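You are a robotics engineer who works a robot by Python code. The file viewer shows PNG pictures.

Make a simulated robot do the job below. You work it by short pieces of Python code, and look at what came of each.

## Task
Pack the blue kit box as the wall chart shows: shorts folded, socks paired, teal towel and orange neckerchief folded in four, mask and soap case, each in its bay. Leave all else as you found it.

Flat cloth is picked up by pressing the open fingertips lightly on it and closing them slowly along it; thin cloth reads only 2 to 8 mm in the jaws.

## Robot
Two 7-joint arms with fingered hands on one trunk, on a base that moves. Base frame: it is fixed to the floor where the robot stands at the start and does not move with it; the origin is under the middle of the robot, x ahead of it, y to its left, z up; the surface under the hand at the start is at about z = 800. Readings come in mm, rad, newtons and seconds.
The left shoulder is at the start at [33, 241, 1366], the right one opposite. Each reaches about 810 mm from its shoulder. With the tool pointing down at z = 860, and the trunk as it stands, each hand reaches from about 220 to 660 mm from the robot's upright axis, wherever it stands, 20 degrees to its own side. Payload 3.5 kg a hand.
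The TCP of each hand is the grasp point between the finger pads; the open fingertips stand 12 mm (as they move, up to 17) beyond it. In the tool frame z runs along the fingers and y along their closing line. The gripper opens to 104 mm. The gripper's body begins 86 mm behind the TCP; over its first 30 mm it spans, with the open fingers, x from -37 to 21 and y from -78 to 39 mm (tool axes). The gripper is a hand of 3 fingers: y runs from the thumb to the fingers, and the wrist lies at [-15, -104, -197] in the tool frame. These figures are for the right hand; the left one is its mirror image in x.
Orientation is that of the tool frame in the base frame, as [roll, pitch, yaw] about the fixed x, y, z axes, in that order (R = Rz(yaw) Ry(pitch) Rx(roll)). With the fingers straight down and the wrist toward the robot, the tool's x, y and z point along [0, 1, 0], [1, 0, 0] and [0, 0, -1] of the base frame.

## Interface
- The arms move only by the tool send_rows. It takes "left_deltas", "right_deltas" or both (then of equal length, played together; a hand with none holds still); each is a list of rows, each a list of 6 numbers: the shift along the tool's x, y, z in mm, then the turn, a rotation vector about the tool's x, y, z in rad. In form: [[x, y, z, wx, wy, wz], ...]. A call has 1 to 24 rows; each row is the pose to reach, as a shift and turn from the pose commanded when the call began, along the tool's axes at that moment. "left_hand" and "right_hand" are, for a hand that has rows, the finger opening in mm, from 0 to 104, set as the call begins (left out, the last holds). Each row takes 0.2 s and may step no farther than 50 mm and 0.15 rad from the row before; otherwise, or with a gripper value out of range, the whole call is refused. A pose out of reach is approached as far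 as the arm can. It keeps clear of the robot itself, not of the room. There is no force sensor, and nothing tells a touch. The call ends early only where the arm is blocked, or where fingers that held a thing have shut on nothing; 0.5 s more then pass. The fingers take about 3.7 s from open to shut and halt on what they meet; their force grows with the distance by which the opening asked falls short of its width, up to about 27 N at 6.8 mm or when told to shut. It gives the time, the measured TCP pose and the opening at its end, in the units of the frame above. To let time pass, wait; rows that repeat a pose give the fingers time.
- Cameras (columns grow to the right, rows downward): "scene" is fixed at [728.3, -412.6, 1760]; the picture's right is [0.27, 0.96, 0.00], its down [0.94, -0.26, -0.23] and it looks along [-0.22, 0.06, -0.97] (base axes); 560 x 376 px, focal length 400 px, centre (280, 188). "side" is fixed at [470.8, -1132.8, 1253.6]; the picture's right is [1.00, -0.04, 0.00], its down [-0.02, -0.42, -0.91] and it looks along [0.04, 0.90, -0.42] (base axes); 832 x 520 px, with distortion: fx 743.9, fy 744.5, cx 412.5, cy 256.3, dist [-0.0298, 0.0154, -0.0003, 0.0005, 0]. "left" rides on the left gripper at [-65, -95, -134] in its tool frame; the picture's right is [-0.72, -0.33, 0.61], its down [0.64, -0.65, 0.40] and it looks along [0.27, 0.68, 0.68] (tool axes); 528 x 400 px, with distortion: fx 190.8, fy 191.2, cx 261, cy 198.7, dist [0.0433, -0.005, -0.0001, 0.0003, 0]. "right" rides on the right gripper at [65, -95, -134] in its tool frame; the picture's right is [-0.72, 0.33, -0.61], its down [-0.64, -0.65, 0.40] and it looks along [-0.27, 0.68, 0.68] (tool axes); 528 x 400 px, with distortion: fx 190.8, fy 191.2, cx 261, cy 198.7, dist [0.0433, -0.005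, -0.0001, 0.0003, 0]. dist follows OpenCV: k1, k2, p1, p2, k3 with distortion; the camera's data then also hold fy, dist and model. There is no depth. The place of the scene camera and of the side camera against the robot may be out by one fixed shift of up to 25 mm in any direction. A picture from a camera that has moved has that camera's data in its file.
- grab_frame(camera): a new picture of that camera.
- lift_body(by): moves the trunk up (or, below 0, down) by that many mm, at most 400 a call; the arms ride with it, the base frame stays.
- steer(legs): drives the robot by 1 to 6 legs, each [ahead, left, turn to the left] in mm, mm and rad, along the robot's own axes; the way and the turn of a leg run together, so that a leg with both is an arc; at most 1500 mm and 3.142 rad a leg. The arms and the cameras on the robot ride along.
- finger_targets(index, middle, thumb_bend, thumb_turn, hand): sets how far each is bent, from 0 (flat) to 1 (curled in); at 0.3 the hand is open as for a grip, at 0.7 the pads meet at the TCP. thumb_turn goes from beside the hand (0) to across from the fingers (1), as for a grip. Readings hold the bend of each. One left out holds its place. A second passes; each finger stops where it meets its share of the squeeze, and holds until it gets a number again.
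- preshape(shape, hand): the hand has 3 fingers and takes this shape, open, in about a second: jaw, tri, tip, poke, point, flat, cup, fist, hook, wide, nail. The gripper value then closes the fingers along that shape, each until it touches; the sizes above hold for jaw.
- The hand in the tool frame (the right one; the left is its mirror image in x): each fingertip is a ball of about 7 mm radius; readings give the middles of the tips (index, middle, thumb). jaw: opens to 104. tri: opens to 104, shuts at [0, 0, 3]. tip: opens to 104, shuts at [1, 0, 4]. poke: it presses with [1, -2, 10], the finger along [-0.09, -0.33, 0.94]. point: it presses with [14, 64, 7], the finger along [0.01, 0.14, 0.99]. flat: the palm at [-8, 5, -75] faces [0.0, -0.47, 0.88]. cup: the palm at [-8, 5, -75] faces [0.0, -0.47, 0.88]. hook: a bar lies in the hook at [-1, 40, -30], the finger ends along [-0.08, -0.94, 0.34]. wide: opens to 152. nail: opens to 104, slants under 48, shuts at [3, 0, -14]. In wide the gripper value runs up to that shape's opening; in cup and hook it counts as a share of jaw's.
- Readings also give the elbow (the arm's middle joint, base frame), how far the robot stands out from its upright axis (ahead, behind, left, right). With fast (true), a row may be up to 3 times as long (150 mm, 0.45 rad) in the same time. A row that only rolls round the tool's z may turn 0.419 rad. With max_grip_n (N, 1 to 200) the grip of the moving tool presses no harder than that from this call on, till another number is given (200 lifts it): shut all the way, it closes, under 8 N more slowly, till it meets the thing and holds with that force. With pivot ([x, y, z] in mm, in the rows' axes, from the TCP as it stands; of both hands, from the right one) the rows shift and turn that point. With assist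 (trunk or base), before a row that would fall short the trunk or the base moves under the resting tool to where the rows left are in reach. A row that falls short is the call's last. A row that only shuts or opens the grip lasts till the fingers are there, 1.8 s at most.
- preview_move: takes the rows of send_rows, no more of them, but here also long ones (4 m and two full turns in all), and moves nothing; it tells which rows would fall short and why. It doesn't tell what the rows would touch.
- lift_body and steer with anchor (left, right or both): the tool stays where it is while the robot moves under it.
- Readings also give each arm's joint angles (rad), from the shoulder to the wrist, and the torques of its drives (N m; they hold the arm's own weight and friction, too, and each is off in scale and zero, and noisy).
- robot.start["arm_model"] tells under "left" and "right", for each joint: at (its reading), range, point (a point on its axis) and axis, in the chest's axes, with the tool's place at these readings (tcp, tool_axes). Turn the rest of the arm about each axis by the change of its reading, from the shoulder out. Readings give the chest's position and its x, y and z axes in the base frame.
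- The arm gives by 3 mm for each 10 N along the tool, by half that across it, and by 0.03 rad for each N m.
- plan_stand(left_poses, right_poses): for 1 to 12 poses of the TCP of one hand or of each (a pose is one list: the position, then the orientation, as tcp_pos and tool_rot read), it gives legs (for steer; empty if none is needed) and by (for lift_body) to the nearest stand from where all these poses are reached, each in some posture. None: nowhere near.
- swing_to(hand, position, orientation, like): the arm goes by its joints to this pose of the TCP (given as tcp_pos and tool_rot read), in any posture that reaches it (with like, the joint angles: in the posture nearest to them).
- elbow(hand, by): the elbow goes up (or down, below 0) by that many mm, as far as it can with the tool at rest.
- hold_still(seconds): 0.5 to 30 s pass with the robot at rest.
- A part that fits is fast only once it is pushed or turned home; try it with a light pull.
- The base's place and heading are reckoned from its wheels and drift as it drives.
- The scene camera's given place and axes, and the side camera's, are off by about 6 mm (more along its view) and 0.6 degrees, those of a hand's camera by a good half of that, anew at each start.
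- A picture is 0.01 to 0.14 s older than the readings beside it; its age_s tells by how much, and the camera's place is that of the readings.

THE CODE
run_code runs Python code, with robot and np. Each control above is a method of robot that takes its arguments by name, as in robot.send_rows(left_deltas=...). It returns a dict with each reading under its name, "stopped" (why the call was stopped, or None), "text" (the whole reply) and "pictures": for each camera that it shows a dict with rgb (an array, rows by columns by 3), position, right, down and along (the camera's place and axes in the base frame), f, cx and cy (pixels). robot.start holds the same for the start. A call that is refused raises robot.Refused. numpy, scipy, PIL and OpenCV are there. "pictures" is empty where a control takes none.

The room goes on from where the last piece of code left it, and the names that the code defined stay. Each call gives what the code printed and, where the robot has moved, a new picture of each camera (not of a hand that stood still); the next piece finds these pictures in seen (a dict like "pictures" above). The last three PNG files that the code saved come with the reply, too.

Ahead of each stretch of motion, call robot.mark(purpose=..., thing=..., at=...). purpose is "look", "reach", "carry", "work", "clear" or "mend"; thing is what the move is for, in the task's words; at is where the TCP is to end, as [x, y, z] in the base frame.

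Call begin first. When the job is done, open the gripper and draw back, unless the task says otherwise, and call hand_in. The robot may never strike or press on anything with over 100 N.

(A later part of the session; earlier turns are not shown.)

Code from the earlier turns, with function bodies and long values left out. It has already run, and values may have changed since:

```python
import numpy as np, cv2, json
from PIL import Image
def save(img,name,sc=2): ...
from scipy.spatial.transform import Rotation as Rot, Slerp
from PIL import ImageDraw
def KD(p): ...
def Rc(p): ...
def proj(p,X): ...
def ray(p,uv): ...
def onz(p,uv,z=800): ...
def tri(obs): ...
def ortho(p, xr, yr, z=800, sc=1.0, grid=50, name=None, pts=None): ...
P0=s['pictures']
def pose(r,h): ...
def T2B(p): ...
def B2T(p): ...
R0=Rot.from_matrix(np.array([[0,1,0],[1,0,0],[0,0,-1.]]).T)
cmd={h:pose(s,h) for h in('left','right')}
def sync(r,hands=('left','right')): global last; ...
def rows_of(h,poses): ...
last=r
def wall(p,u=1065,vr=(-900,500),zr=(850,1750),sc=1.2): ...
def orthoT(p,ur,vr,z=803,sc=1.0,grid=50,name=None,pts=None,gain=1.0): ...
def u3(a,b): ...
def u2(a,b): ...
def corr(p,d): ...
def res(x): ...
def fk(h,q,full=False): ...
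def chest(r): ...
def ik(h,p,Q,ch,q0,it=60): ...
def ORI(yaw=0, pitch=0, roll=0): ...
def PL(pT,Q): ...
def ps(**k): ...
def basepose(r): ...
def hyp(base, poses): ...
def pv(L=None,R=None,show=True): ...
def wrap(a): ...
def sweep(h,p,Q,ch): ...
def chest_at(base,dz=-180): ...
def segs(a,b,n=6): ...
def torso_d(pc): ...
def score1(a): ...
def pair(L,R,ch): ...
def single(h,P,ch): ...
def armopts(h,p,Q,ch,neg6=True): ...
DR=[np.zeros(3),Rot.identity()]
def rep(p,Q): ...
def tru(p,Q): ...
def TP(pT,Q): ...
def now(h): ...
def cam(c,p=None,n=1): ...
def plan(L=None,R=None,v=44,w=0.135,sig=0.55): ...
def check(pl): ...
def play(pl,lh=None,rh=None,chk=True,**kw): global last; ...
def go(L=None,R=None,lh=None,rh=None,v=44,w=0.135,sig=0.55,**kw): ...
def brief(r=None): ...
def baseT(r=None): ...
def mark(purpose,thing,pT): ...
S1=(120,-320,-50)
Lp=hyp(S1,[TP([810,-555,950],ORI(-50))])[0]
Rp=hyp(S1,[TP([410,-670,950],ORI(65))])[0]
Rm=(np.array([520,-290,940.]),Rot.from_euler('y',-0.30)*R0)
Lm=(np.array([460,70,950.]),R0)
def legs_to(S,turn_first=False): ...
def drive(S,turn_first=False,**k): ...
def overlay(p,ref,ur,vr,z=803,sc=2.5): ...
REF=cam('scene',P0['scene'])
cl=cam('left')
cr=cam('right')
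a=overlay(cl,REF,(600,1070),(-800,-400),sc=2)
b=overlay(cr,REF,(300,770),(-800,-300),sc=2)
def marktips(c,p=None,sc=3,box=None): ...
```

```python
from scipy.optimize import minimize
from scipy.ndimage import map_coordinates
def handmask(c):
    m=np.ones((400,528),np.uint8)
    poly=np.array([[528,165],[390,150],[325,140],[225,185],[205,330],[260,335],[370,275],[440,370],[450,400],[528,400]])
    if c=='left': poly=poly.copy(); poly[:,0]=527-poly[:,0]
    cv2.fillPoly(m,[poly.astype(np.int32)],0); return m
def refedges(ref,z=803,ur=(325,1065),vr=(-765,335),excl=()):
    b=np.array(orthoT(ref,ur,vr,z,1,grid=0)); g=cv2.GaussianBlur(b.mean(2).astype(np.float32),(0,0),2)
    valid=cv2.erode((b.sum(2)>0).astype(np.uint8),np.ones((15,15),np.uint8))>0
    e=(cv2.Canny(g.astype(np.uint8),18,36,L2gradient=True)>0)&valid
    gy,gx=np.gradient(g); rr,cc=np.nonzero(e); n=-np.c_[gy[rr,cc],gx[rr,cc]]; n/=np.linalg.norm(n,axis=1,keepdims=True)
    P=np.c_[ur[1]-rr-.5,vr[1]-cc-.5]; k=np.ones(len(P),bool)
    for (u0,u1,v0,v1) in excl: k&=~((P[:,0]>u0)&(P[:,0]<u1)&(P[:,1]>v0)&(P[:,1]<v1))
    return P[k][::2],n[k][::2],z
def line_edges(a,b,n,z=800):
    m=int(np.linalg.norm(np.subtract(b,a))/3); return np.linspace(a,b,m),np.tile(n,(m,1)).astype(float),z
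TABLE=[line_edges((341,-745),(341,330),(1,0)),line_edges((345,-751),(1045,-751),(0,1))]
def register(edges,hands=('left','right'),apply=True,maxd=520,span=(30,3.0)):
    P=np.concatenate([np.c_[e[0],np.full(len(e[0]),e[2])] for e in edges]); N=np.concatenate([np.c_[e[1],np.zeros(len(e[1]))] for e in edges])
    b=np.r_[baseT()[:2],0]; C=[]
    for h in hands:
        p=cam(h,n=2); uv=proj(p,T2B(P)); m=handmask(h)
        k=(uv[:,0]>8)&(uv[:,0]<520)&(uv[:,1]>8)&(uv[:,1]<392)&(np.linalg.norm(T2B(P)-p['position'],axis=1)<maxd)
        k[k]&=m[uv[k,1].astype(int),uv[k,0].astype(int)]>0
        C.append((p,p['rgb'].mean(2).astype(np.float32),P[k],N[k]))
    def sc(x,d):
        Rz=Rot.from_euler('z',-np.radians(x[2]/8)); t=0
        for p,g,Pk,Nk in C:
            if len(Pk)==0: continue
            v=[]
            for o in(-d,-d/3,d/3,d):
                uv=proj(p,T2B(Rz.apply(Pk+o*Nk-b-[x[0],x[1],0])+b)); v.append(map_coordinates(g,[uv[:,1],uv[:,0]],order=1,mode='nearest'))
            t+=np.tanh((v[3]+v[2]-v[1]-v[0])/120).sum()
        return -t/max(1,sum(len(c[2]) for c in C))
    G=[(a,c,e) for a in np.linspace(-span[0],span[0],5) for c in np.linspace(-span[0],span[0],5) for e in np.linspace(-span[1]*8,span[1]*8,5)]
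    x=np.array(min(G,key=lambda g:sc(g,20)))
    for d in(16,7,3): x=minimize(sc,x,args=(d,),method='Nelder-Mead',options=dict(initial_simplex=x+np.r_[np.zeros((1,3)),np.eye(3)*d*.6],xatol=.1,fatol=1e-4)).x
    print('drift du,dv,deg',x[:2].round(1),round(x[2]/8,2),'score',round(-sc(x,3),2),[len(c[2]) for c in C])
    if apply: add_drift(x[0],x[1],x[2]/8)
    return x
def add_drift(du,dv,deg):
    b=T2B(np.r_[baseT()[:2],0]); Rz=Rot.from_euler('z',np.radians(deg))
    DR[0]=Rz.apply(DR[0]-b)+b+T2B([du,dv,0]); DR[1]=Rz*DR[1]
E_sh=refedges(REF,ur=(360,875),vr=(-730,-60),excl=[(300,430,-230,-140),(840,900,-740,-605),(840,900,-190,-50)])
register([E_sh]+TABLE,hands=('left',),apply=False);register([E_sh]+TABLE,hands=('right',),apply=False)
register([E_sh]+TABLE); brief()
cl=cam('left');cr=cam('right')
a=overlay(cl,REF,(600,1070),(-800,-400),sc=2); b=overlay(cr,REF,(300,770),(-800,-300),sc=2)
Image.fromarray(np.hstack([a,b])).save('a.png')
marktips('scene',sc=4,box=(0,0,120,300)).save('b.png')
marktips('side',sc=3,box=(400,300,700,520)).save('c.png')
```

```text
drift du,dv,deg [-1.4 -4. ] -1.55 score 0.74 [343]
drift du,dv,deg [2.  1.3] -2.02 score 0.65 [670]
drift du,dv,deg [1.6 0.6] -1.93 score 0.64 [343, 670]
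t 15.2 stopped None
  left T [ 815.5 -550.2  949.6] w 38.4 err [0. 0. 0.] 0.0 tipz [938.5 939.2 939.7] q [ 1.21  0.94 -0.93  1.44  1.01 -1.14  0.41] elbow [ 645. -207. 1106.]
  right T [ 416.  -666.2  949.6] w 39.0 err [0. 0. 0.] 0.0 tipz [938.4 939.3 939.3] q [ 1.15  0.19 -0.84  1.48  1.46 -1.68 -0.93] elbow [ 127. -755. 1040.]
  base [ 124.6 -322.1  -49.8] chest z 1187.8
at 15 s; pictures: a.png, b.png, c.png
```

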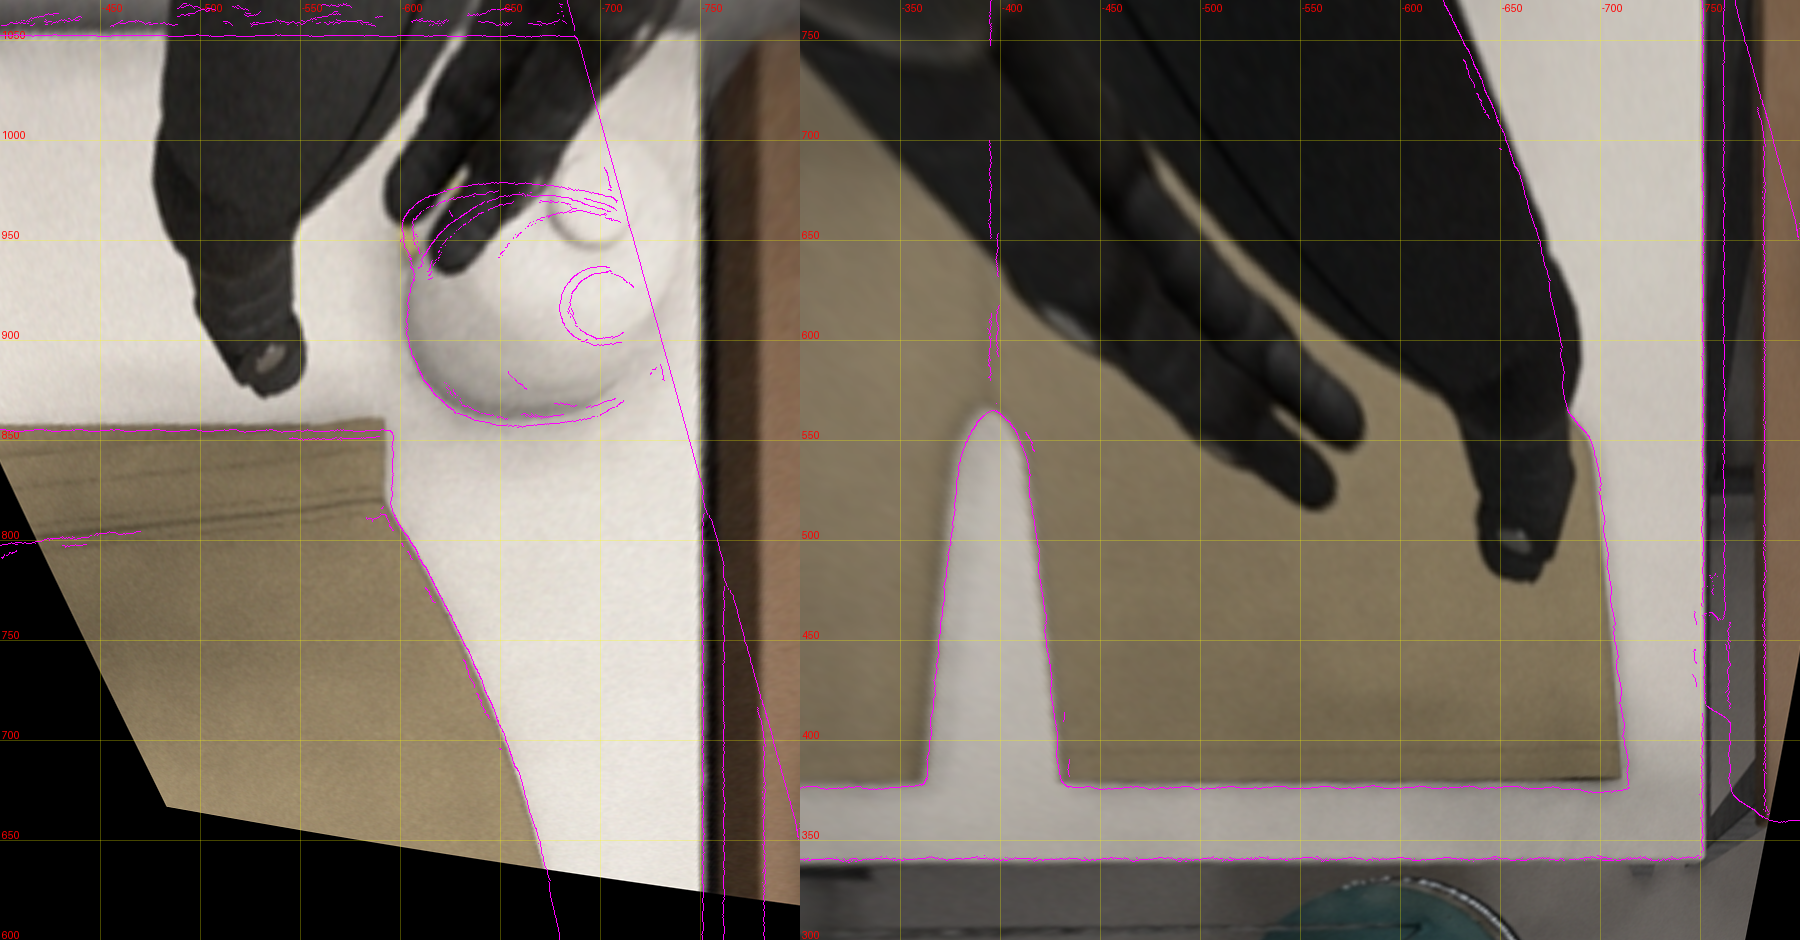

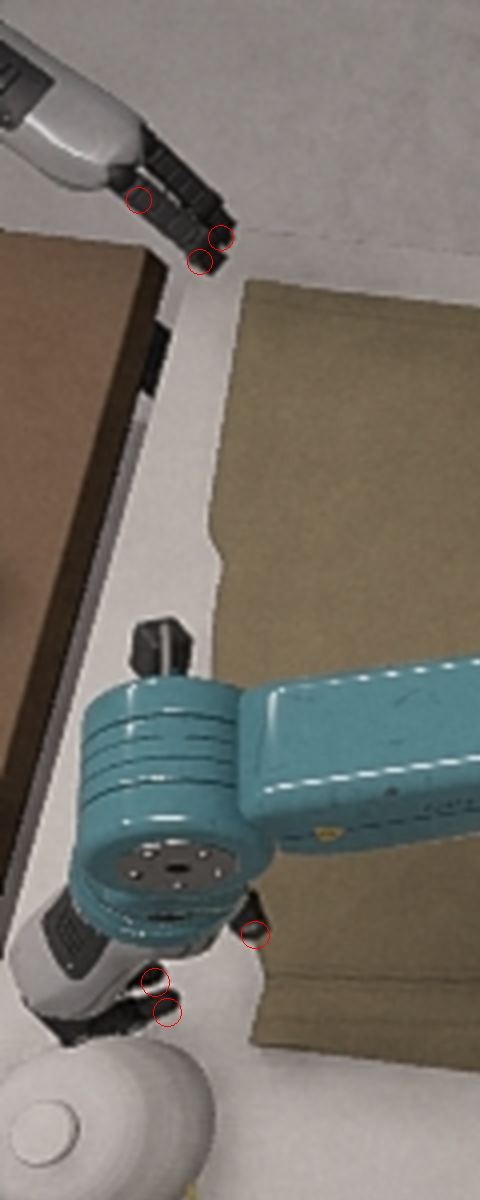

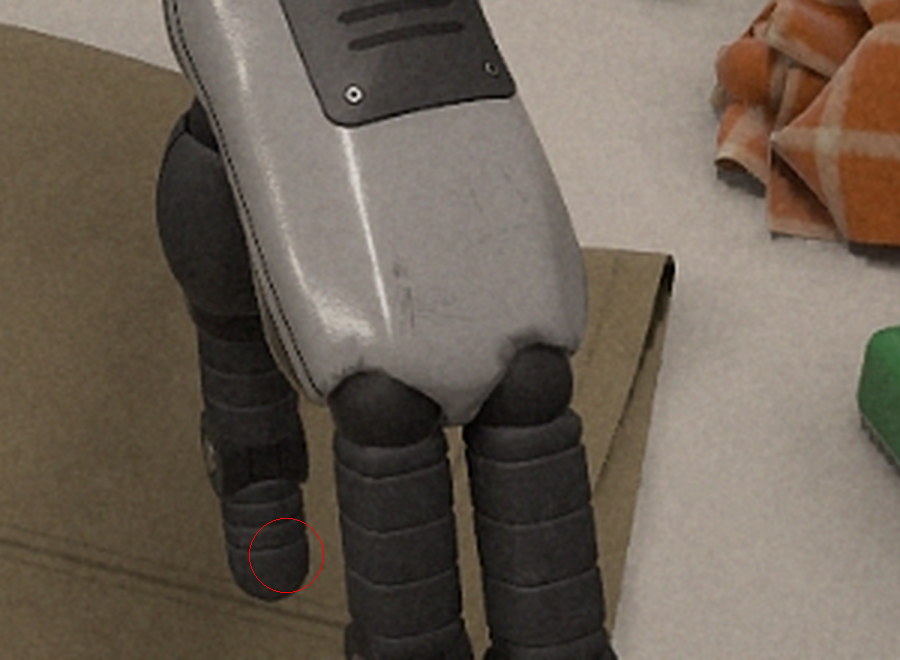

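```python
def tq(r,h): return np.array(r[h+'_joint torques'])
r_free=last
mark('reach','shorts',[829,-561,812])
go([TP([829,-561,850],ORI(-50)),TP([829,-561,812],ORI(-50))],[TP([401,-681,850],ORI(60)),TP([401,-681,812],ORI(60))],v=[42,16]); brief()
print(last['left_fingertips'],last['right_fingertips']); print(tq(last,'left'),tq(last,'right'))
def closeups(name='a.png',sc=4):
    L=cam('left')['rgb'][150:350,170:370];R=cam('right')['rgb'][150:350,158:358]
    save(np.hstack([L,R]),name,sc)
closeups()
```

```text
t 17.0 stopped None
  left T [ 828.9 -561.7  813.6] w 38.4 err [-0.1 -0.7  1.6] 0.006 tipz [802.6 803.1 803.6] q [ 1.03  0.78 -0.96  1.13  0.93 -0.83  0.31] elbow [ 625. -237. 1054.]
  right T [ 401.2 -680.9  813.2] w 39.0 err [0.2 0.1 1.2] 0.003 tipz [802.1 802.9 802.9] q [ 0.94  0.26 -0.92  1.37  1.34 -1.43 -1.12] elbow [  86. -738.  990.]
  base [ 124.6 -322.1  -49.9] chest z 1188.0
[[-5.8, 25.6, 4.2], [10.5, 24.6, 3.6], [0.6, -27.2, 2.8]] [[6.0, 25.8, 4.2], [-12.2, 26.2, 3.3], [-0.3, -26.5, 3.3]]
[11.42  4.03  3.91  2.64 -0.21  0.11  0.02] [ 7.78 -0.83  3.92  2.69  0.31  0.09  0.05]
at 17 s; pictures: scene, right, left, side, a.png
```

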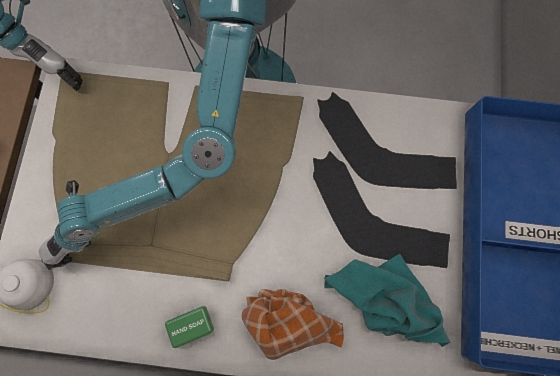

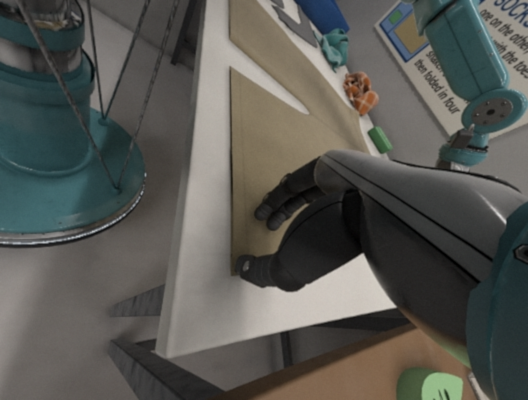

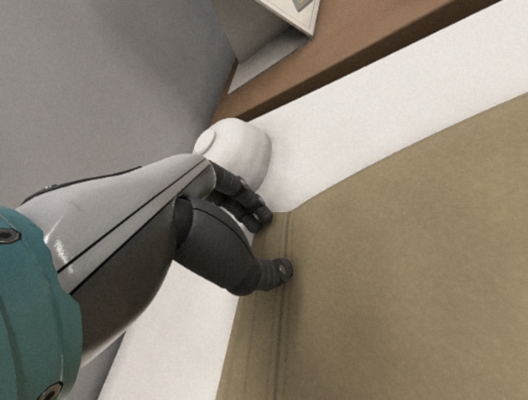

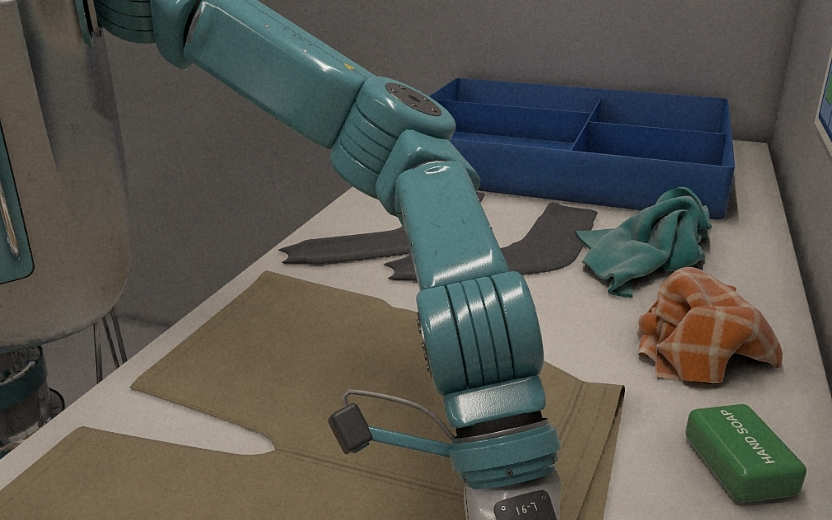

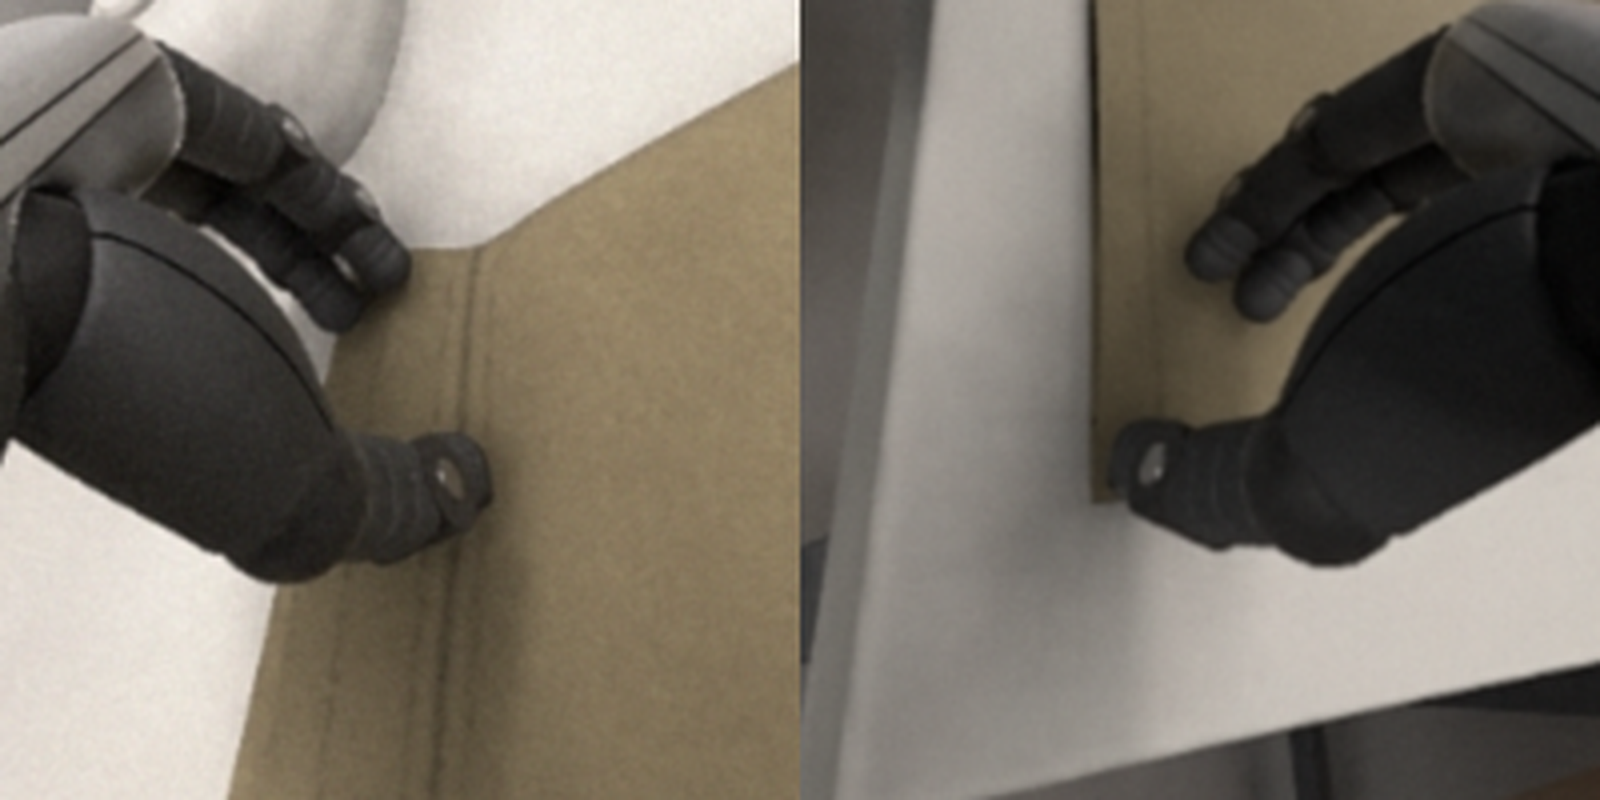

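```python
def grip(lh=None,rh=None,n=1,dz=0,**kw):
    pl={}
    for h,g in(('left',lh),('right',rh)):
        if g is not None: pl[h]=[(cmd[h][0]+np.array([0,0,dz*min(1,(i+1)/2)]),cmd[h][1]) for i in range(n)]
    return play(pl,lh,rh,chk=False,**kw)
mark('work','shorts',[829,-561,812])
grip(0,0,n=8,dz=-0.5); brief(); print(last['left_fingertips'],last['right_fingertips'],last['left_bend'],last['right_bend']);print(tq(last,'left'),tq(last,'right'))
closeups()
```

```text
t 20.7 stopped None
  left T [ 828.7 -561.2  812.8] w 0.0 err [-0.3 -0.2  1.3] 0.003 tipz [803.3 803.2 806. ] q [ 1.04  0.78 -0.96  1.13  0.93 -0.84  0.31] elbow [ 626. -239. 1054.]
  right T [ 401.7 -680.5  814.3] w 0.0 err [0.7 0.5 2.8] 0.004 tipz [804.  802.5 803.3] q [ 0.94  0.26 -0.92  1.38  1.34 -1.43 -1.12] elbow [  86. -738.  990.]
  base [ 124.6 -322.1  -49.9] chest z 1187.9
[[-5.6, -1.9, 2.5], [10.3, -2.6, 2.6], [2.5, -4.1, -0.2]] [[4.7, 8.1, 3.3], [-9.8, 5.8, 4.8], [0.0, -7.7, 4.0]] [0.72, 0.73, 0.68, 1.0] [0.7, 0.7, 0.7, 1.0]
[12.36  4.42  4.24  2.54 -0.17  0.21 -0.03] [ 7.15  0.83  3.36  1.66 -0.23 -0.05  0.  ]
at 21 s; pictures: scene, right, left, side, a.png
```

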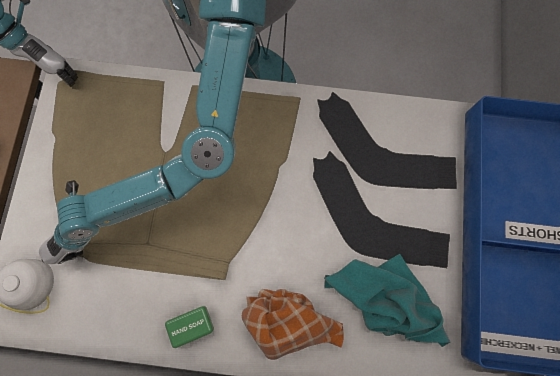

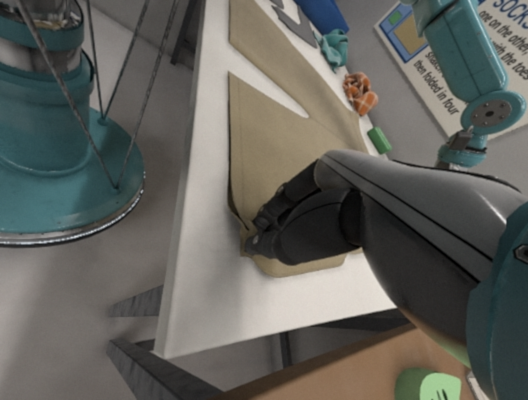

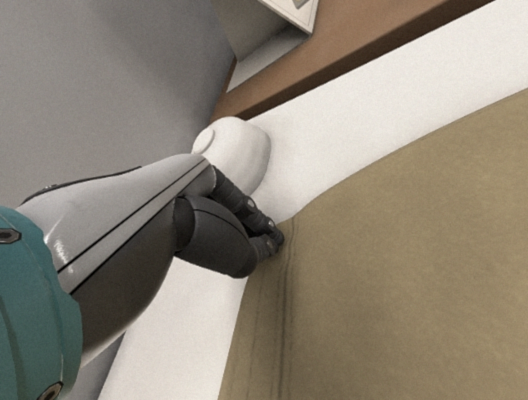

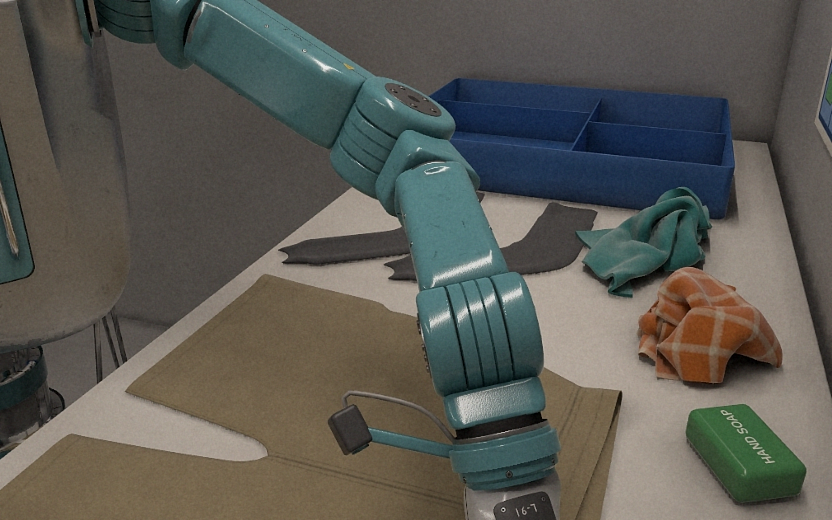

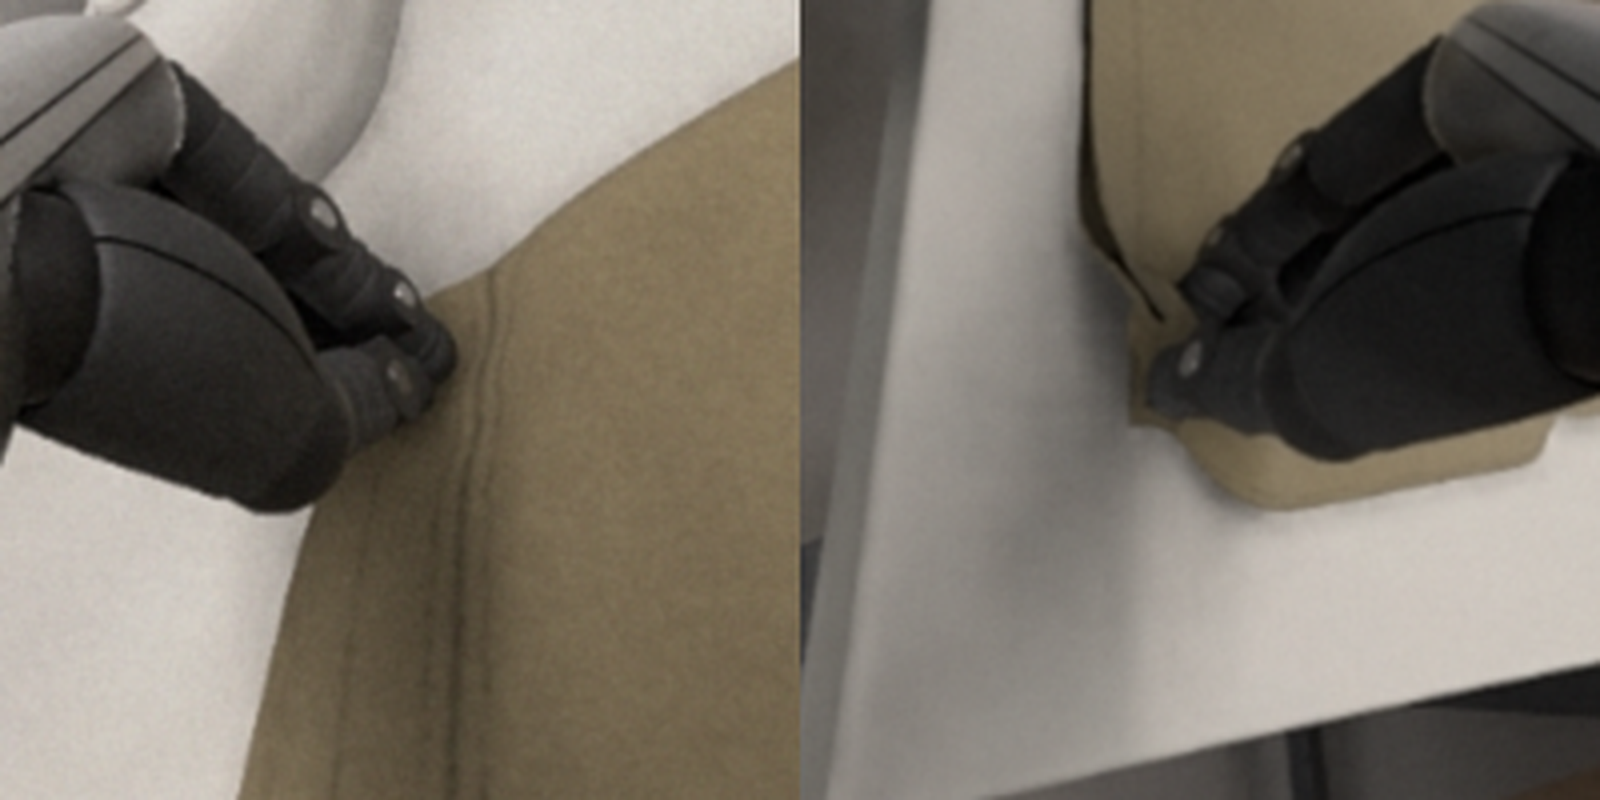

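```python
mark('mend','shorts',[826,-558,826])
p_=plan(L=[TP([826,-558,826],ORI(-50))],v=14)
p_['left']+= [p_['left'][-1]]*2
play(p_,lh=46); brief(); print(last['left_fingertips'])
a=np.array(orthoT(cam('left'),(740,940),(-680,-480),z=806,sc=4,grid=25)); b=np.array(orthoT(cam('scene'),(740,940),(-680,-480),z=806,sc=4,grid=25))
Image.fromarray(np.hstack([a,b])).save('a.png')
```

```text
t 22.0 stopped None
  left T [ 825.9 -557.9  826.5] w 42.9 err [-0.1  0.1  0.5] 0.003 tipz [815.2 815.6 817. ] q [ 1.04  0.81 -0.95  1.19  0.92 -0.87  0.34] elbow [ 628. -231. 1058.]
  right T [ 401.7 -680.6  814.3] w 0.0 err [0.7 0.4 2.8] 0.003 tipz [804.  802.5 803.3] q [ 0.94  0.26 -0.92  1.38  1.34 -1.43 -1.12] elbow [  86. -738.  990.]
  base [ 124.6 -322.1  -49.9] chest z 1187.9
[[-6.3, 29.5, 4.2], [11.0, 29.8, 3.9], [0.1, -30.8, 2.5]]
at 22 s; pictures: scene, left, side, a.png
```

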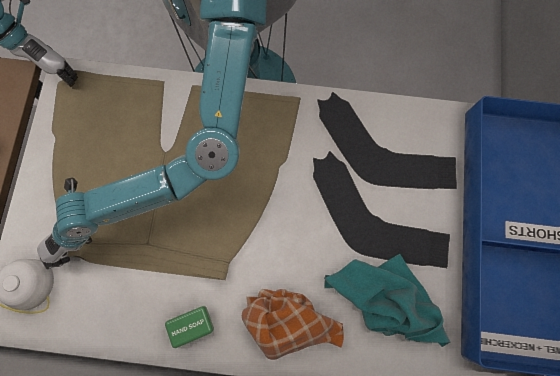

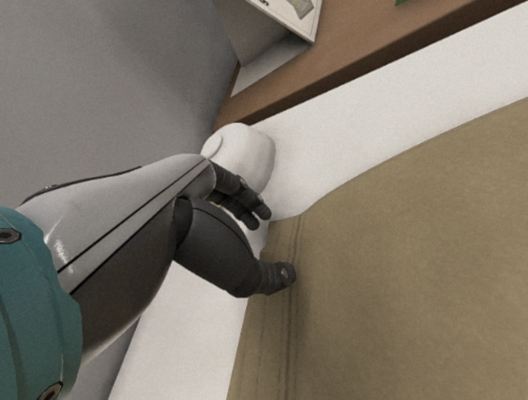

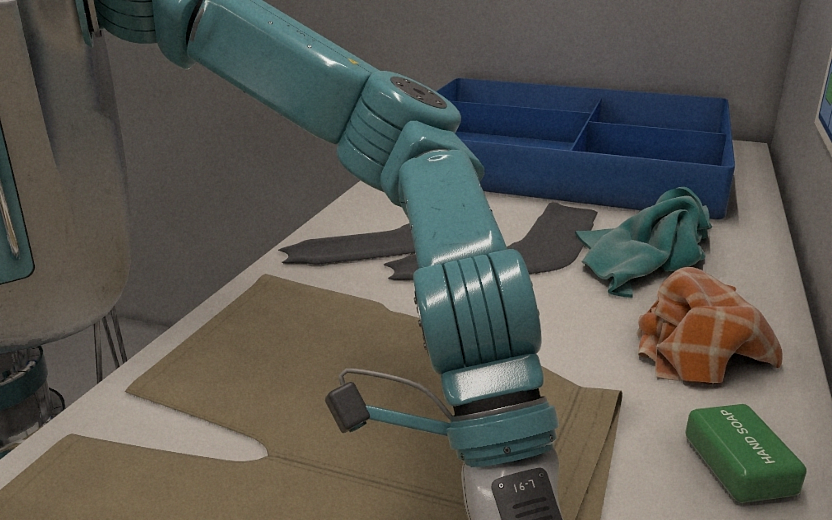

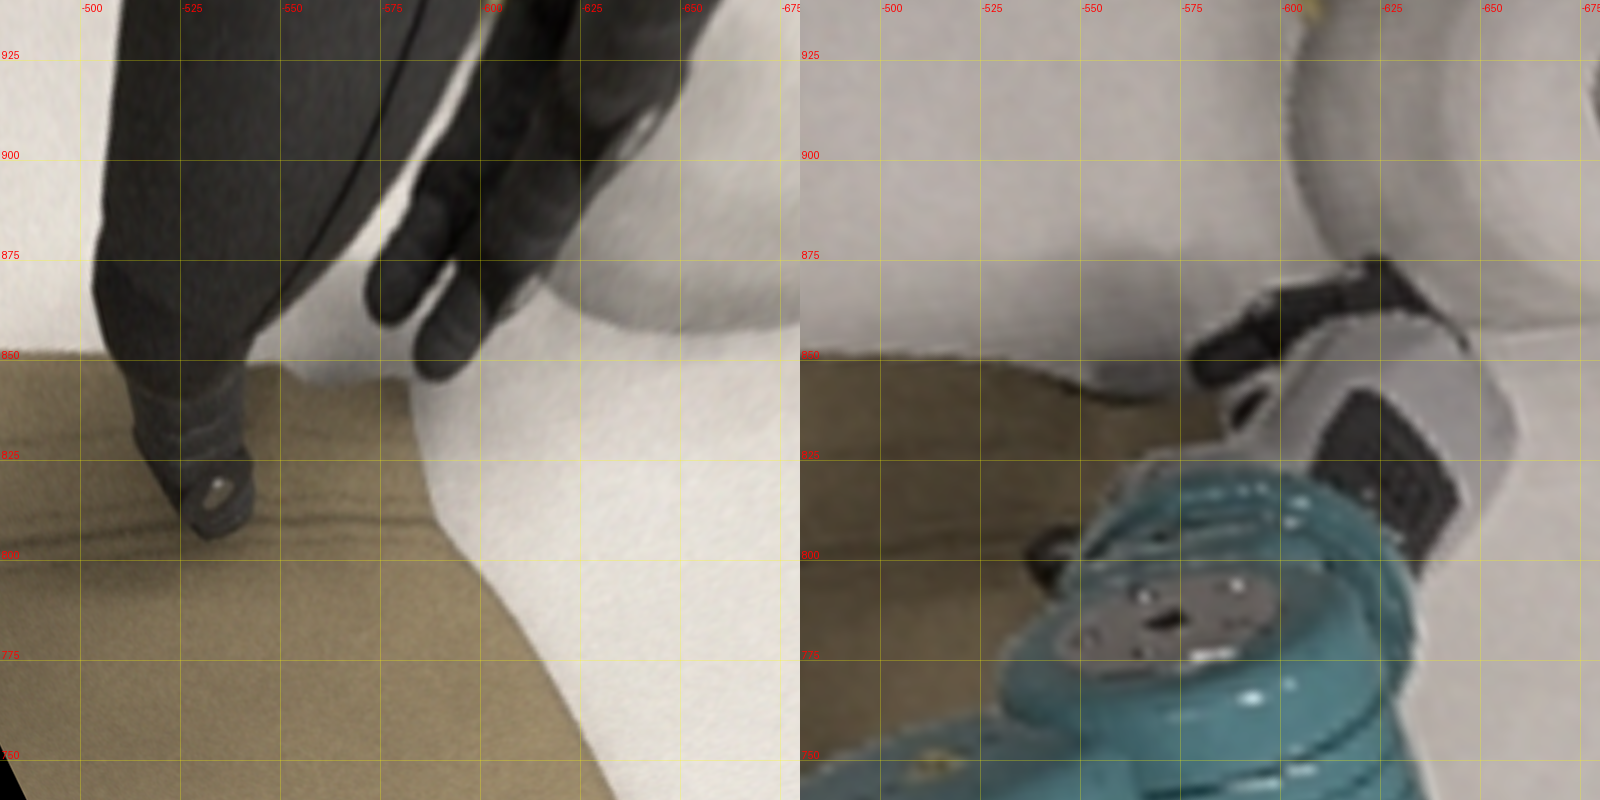

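```python
mark('mend','shorts',[813,-549,809])
go(L=[TP([813,-549,822],ORI(-50,1.5)),TP([813,-549,809],ORI(-50,1.5))],v=[14,8],sig=0.4); brief();print(tq(last,'left'))
grip(0,None,n=1); brief(); print(last['left_fingertips'],last['left_bend']);print(tq(last,'left'))
closeups()
```

```text
t 23.3 stopped None
  left T [ 812.7 -549.9  813.5] w 45.1 err [-0.3 -0.9  4.5] 0.002 tipz [803.1 803.4 803.2] q [ 0.98  0.86 -0.98  1.28  0.87 -0.81  0.43] elbow [ 626. -212. 1054.]
  right T [ 401.6 -680.5  814.3] w 0.0 err [0.5 0.5 2.8] 0.004 tipz [804.  802.5 803.3] q [ 0.94  0.26 -0.92  1.37  1.34 -1.43 -1.13] elbow [  86. -738.  990.]
  base [ 124.6 -322.1  -49.9] chest z 1188.6
[ 9.3   3.64  2.75  1.42 -0.16 -0.05 -0.09]
t 26.0 stopped None
  left T [ 812.4 -549.8  812.7] w 1.0 err [-0.5 -0.8  3.7] 0.002 tipz [803.4 803.8 802.8] q [ 0.98  0.86 -0.98  1.28  0.87 -0.81  0.43] elbow [ 626. -212. 1054.]
  right T [ 401.6 -680.6  814.3] w 0.0 err [0.6 0.5 2.8] 0.004 tipz [804.  802.5 803.3] q [ 0.94  0.26 -0.92  1.37  1.34 -1.43 -1.13] elbow [  86. -738.  990.]
  base [ 124.6 -322.1  -49.8] chest z 1188.4
[[-6.2, -1.7, 2.3], [9.5, 0.3, 1.9], [-0.4, -16.3, 2.5]] [0.71, 0.72, 0.62, 1.0]
[ 9.69  4.9   3.75  1.56 -0.29  0.2  -0.07]
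at 26 s; pictures: scene, left, side, a.png
```

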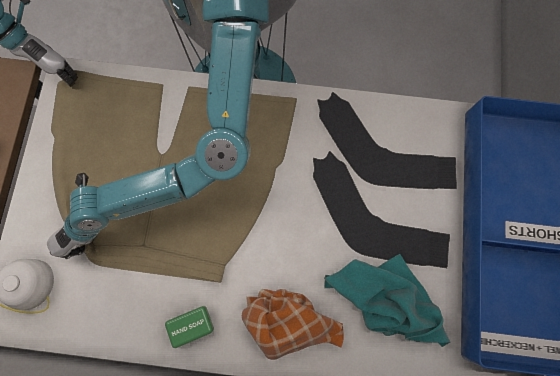

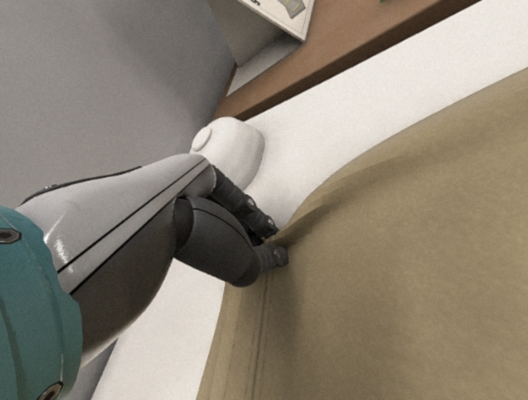

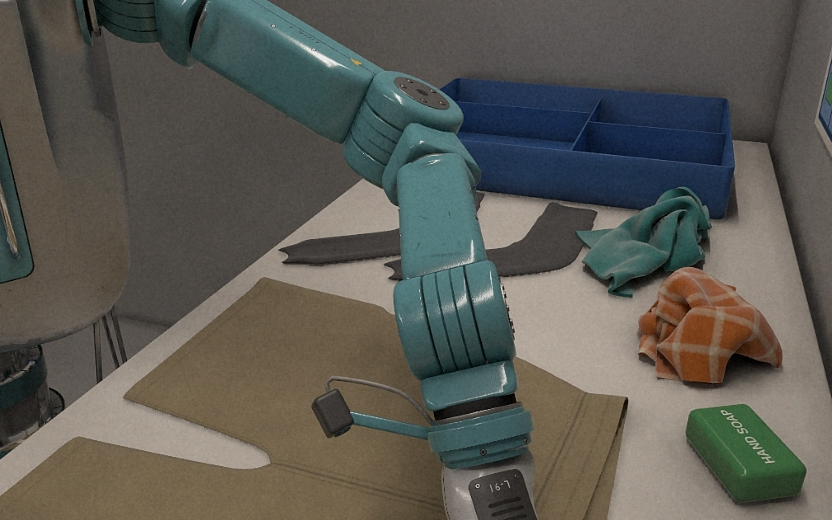

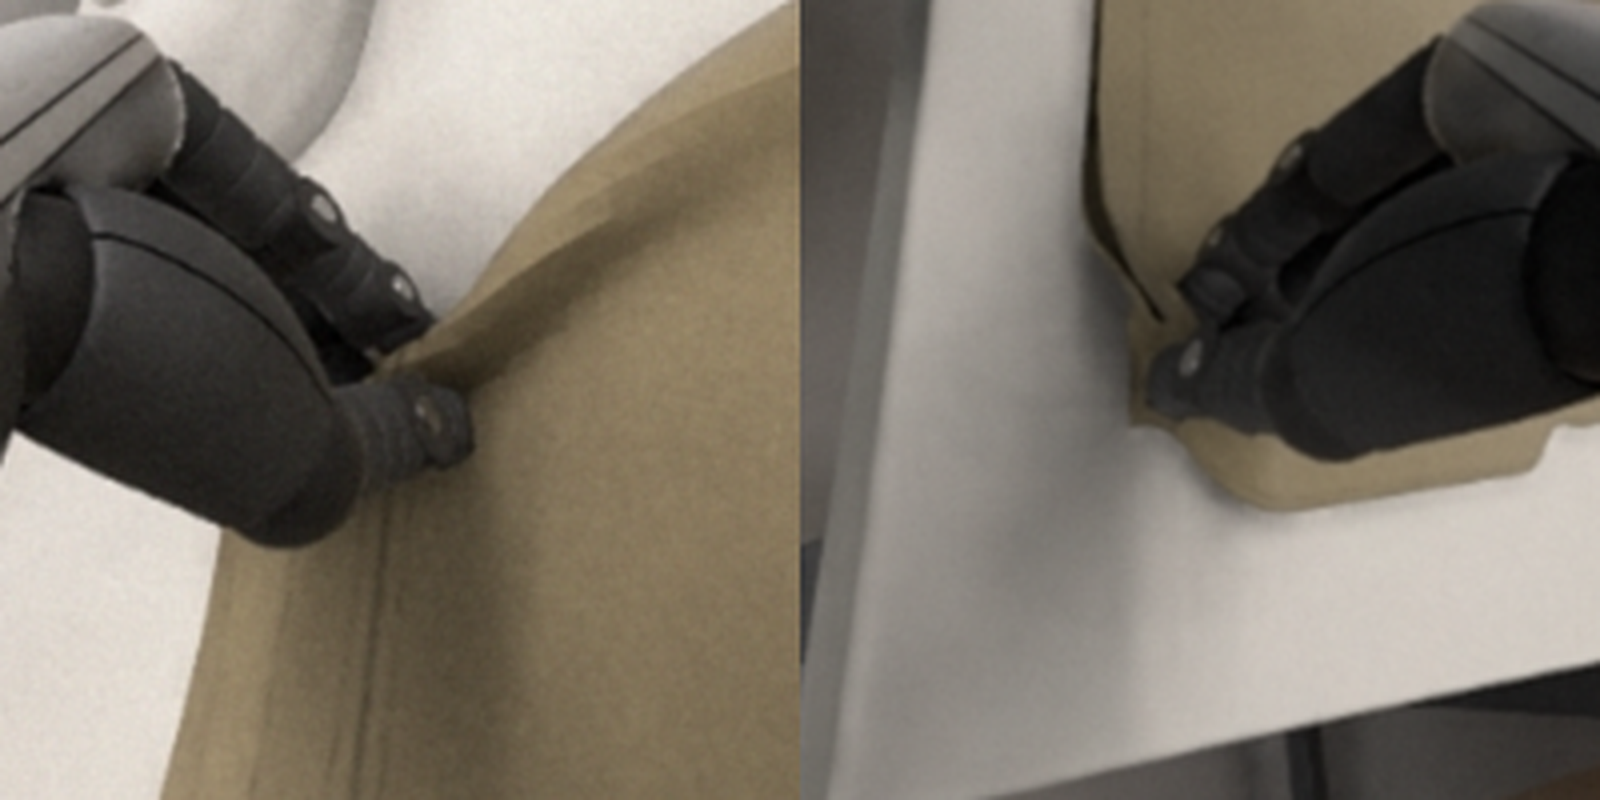

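```python
orthoT(cam('scene',n=2),(320,900),(-760,-40),z=804,sc=2,name='a.png')
```

```text
at 26 s; pictures: a.png
```

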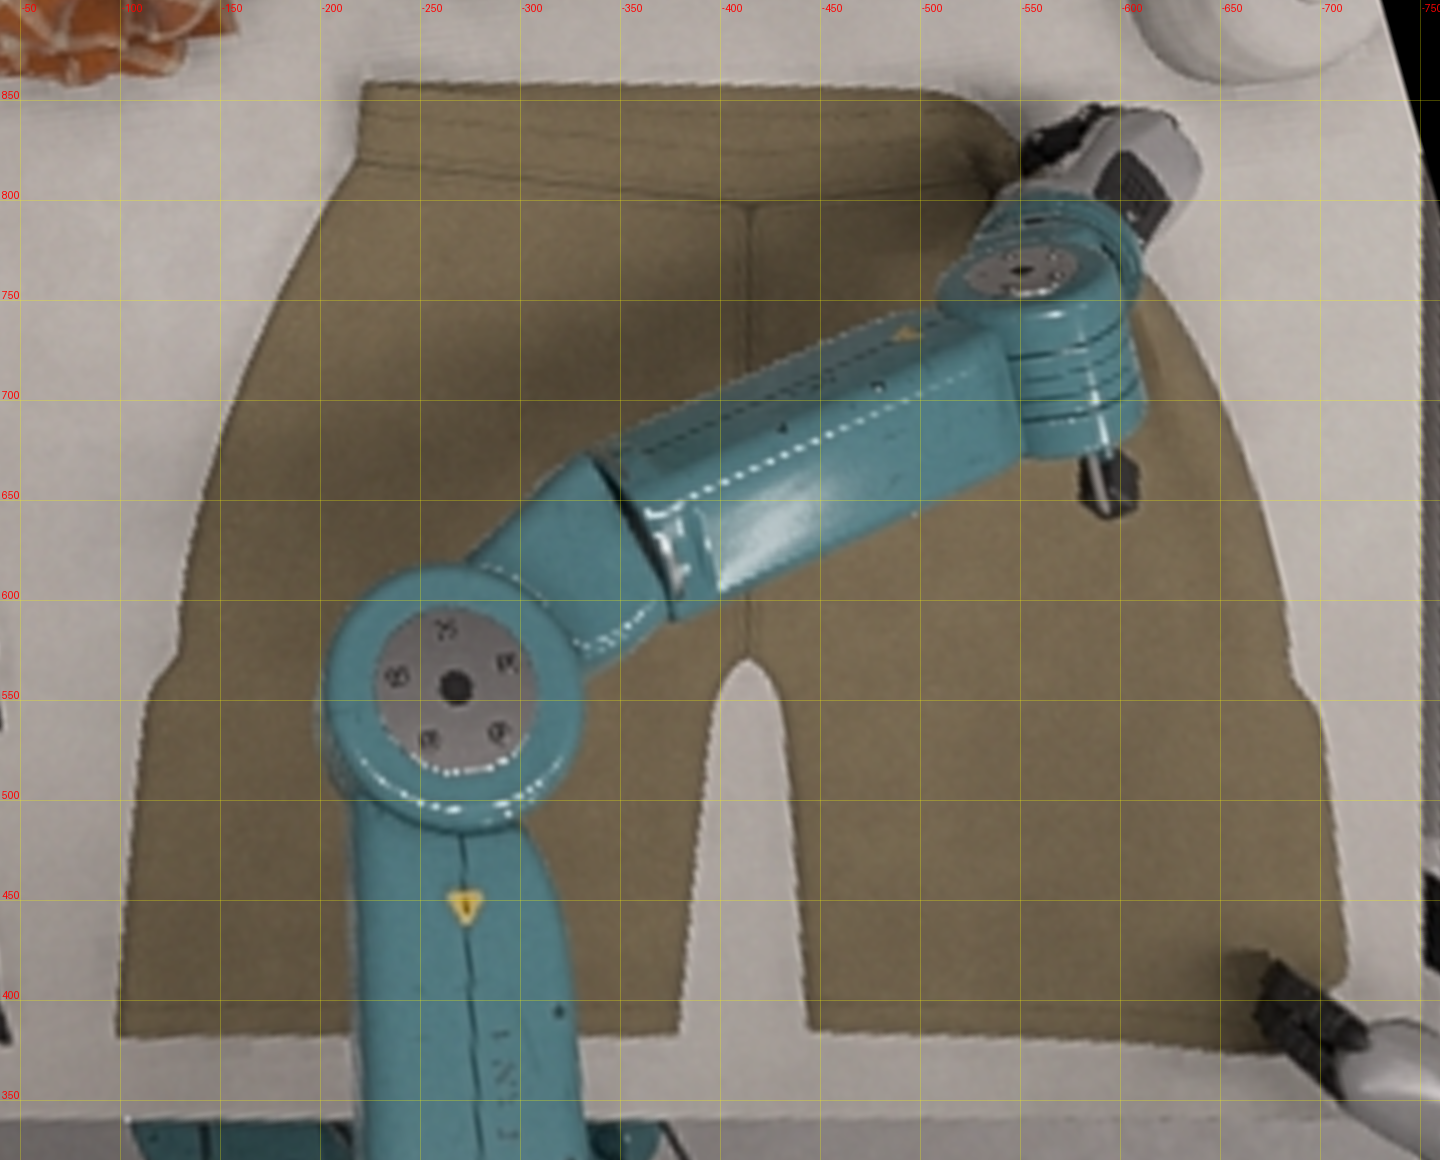

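```python
def tiltU(deg,Q): return Rot.from_rotvec(T2B([-np.radians(deg),0,0]))*Q   # >0: fingers point to the right (-v)
b=baseT()
for st in(200,230):
  for yr in(80,95):
    for yl in(-60,-80):
      for tr_ in (0,15):
        ch=chest_at((b[0],b[1]+st,b[2]))
        a=pair(TP([813,-290,828],tiltU(25,ORI(yl))),TP([403,-160,828],tiltU(tr_,ORI(yr))),ch)
        print(st,yr,yl,tr_,round(a[0]),a[1])
st=210; S=(b[0],b[1]+st,b[2])
LA=[TP([813,-545,845],ORI(-52)),TP([813,-524,885],tiltU(5,ORI(-58)))]
RA=[TP([402,-660,880],ORI(63)),TP([403,-525,1010],tiltU(3,ORI(75)))]
LC=hyp(S,[TP([813,-296,868],tiltU(18,ORI(-68))),TP([813,-290,830],tiltU(25,ORI(-72)))])
RC=hyp(S,[TP([403,-205,930],tiltU(8,ORI(85))),TP([403,-162,830],tiltU(12,ORI(90)))])
pl=plan(LA+LC,RA+RC); print(check(pl))
```

```text
200 80 -60 0 24 (array([ 0.23,  0.86, -0.04,  1.45,  1.45, -0.62, -0.45]), array([ 1.49, -0.27, -1.94,  1.59,  1.68, -0.69, -0.56]), 75, 24, 151)
200 80 -60 15 10 (array([ 0.23,  0.86, -0.04,  1.45,  1.45, -0.62, -0.45]), array([ 1.15, -0.34, -1.67,  1.56,  1.15, -1.29, -0.42]), 75, 10, 124)
200 80 -80 0 24 (array([ 0.38,  0.66,  0.2 ,  1.25,  1.5 , -1.04, -1.05]), array([ 1.49, -0.27, -1.94,  1.59,  1.68, -0.69, -0.56]), 72, 24, 117)
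200 80 -80 15 10 (array([ 0.38,  0.66,  0.2 ,  1.25,  1.5 , -1.04, -1.05]), array([ 1.15, -0.34, -1.67,  1.56,  1.15, -1.29, -0.42]), 72, 10, 101)
200 95 -60 0 26 (array([ 0.23,  0.86, -0.04,  1.45,  1.45, -0.62, -0.45]), array([ 1.07, -0.27, -1.55,  1.44,  1.44, -1.27, -0.94]), 75, 26, 153)
200 95 -60 15 -999 (False, True)
200 95 -80 0 26 (array([ 0.38,  0.66,  0.2 ,  1.25,  1.5 , -1.04, -1.05]), array([ 1.07, -0.27, -1.55,  1.44,  1.44, -1.27, -0.94]), 72, 26, 119)
200 95 -80 15 -999 (False, True)
230 80 -60 0 37 (array([ 0.33,  0.71,  0.02,  1.41,  1.27, -0.73, -0.43]), array([ 1.47, -0.19, -1.9 ,  1.61,  1.7 , -0.74, -0.64]), 75, 37, 147)
230 80 -60 15 18 (array([ 0.33,  0.71,  0.02,  1.41,  1.27, -0.73, -0.43]), array([ 1.45, -0.31, -1.85,  1.61,  1.4 , -1.01, -0.38]), 75, 18, 134)
230 80 -80 0 37 (array([ 0.45,  0.62,  0.15,  1.21,  1.44, -1.02, -1.02]), array([ 1.47, -0.19, -1.9 ,  1.61,  1.7 , -0.74, -0.64]), 72, 37, 131)
230 80 -80 15 18 (array([ 0.45,  0.62,  0.15,  1.21,  1.44, -1.02, -1.02]), array([ 1.45, -0.31, -1.85,  1.61,  1.4 , -1.01, -0.38]), 72, 18, 118)
230 95 -60 0 40 (array([ 0.33,  0.71,  0.02,  1.41,  1.27, -0.73, -0.43]), array([ 1.11, -0.2 , -1.55,  1.47,  1.49, -1.26, -0.99]), 75, 40, 149)
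230 95 -60 15 15 (array([ 0.33,  0.71,  0.02,  1.41,  1.27, -0.73, -0.43]), array([ 1.13, -0.33, -1.59,  1.46,  1.29, -1.42, -0.8 ]), 75, 15, 130)
230 95 -80 0 40 (array([ 0.45,  0.62,  0.15,  1.21,  1.44, -1.02, -1.02]), array([ 1.11, -0.2 , -1.55,  1.47,  1.49, -1.26, -0.99]), 72, 40, 132)
230 95 -80 15 15 (array([ 0.45,  0.62,  0.15,  1.21,  1.44, -1.02, -1.02]), array([ 1.13, -0.33, -1.59,  1.46,  1.29, -1.42, -0.8 ]), 72, 15, 116)
True
at 26 s; pictures: scene, side
```

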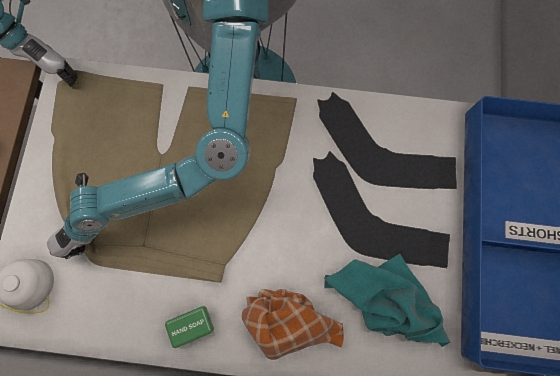

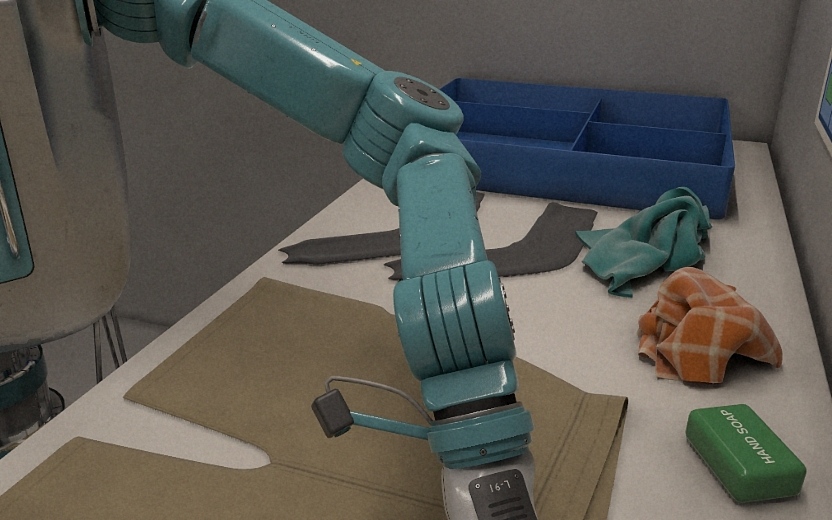

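```python
mark('work','shorts',[403,-525,1010])
go(LA,RA,v=[22,34]); brief(); print(last['left_fingertips'],last['right_fingertips'])
```

```text
t 28.8 stopped None
  left T [ 812.7 -524.   885.3] w 0.0 err [-0.3 -0.   0.3] 0.002 tipz [876.2 874.8 874.6] q [ 1.    1.05 -0.9   1.46  1.15 -0.84  0.2 ] elbow [ 635. -165. 1086.]
  right T [ 403.1 -525.4 1009.9] w 0.0 err [ 0.1 -0.4 -0.1] 0.003 tipz [999.1 998.  999.3] q [ 1.31  0.05 -1.04  1.75  1.56 -1.61 -0.59] elbow [ 176. -741. 1080.]
  base [ 124.6 -322.1  -49.9] chest z 1187.1
[[-6.2, -1.7, 2.3], [10.9, -2.0, 2.9], [-0.4, -16.3, 2.5]] [[4.7, 8.1, 3.3], [-9.8, 5.8, 4.8], [0.0, -7.7, 4.0]]
at 29 s; pictures: scene, right, left, side
```

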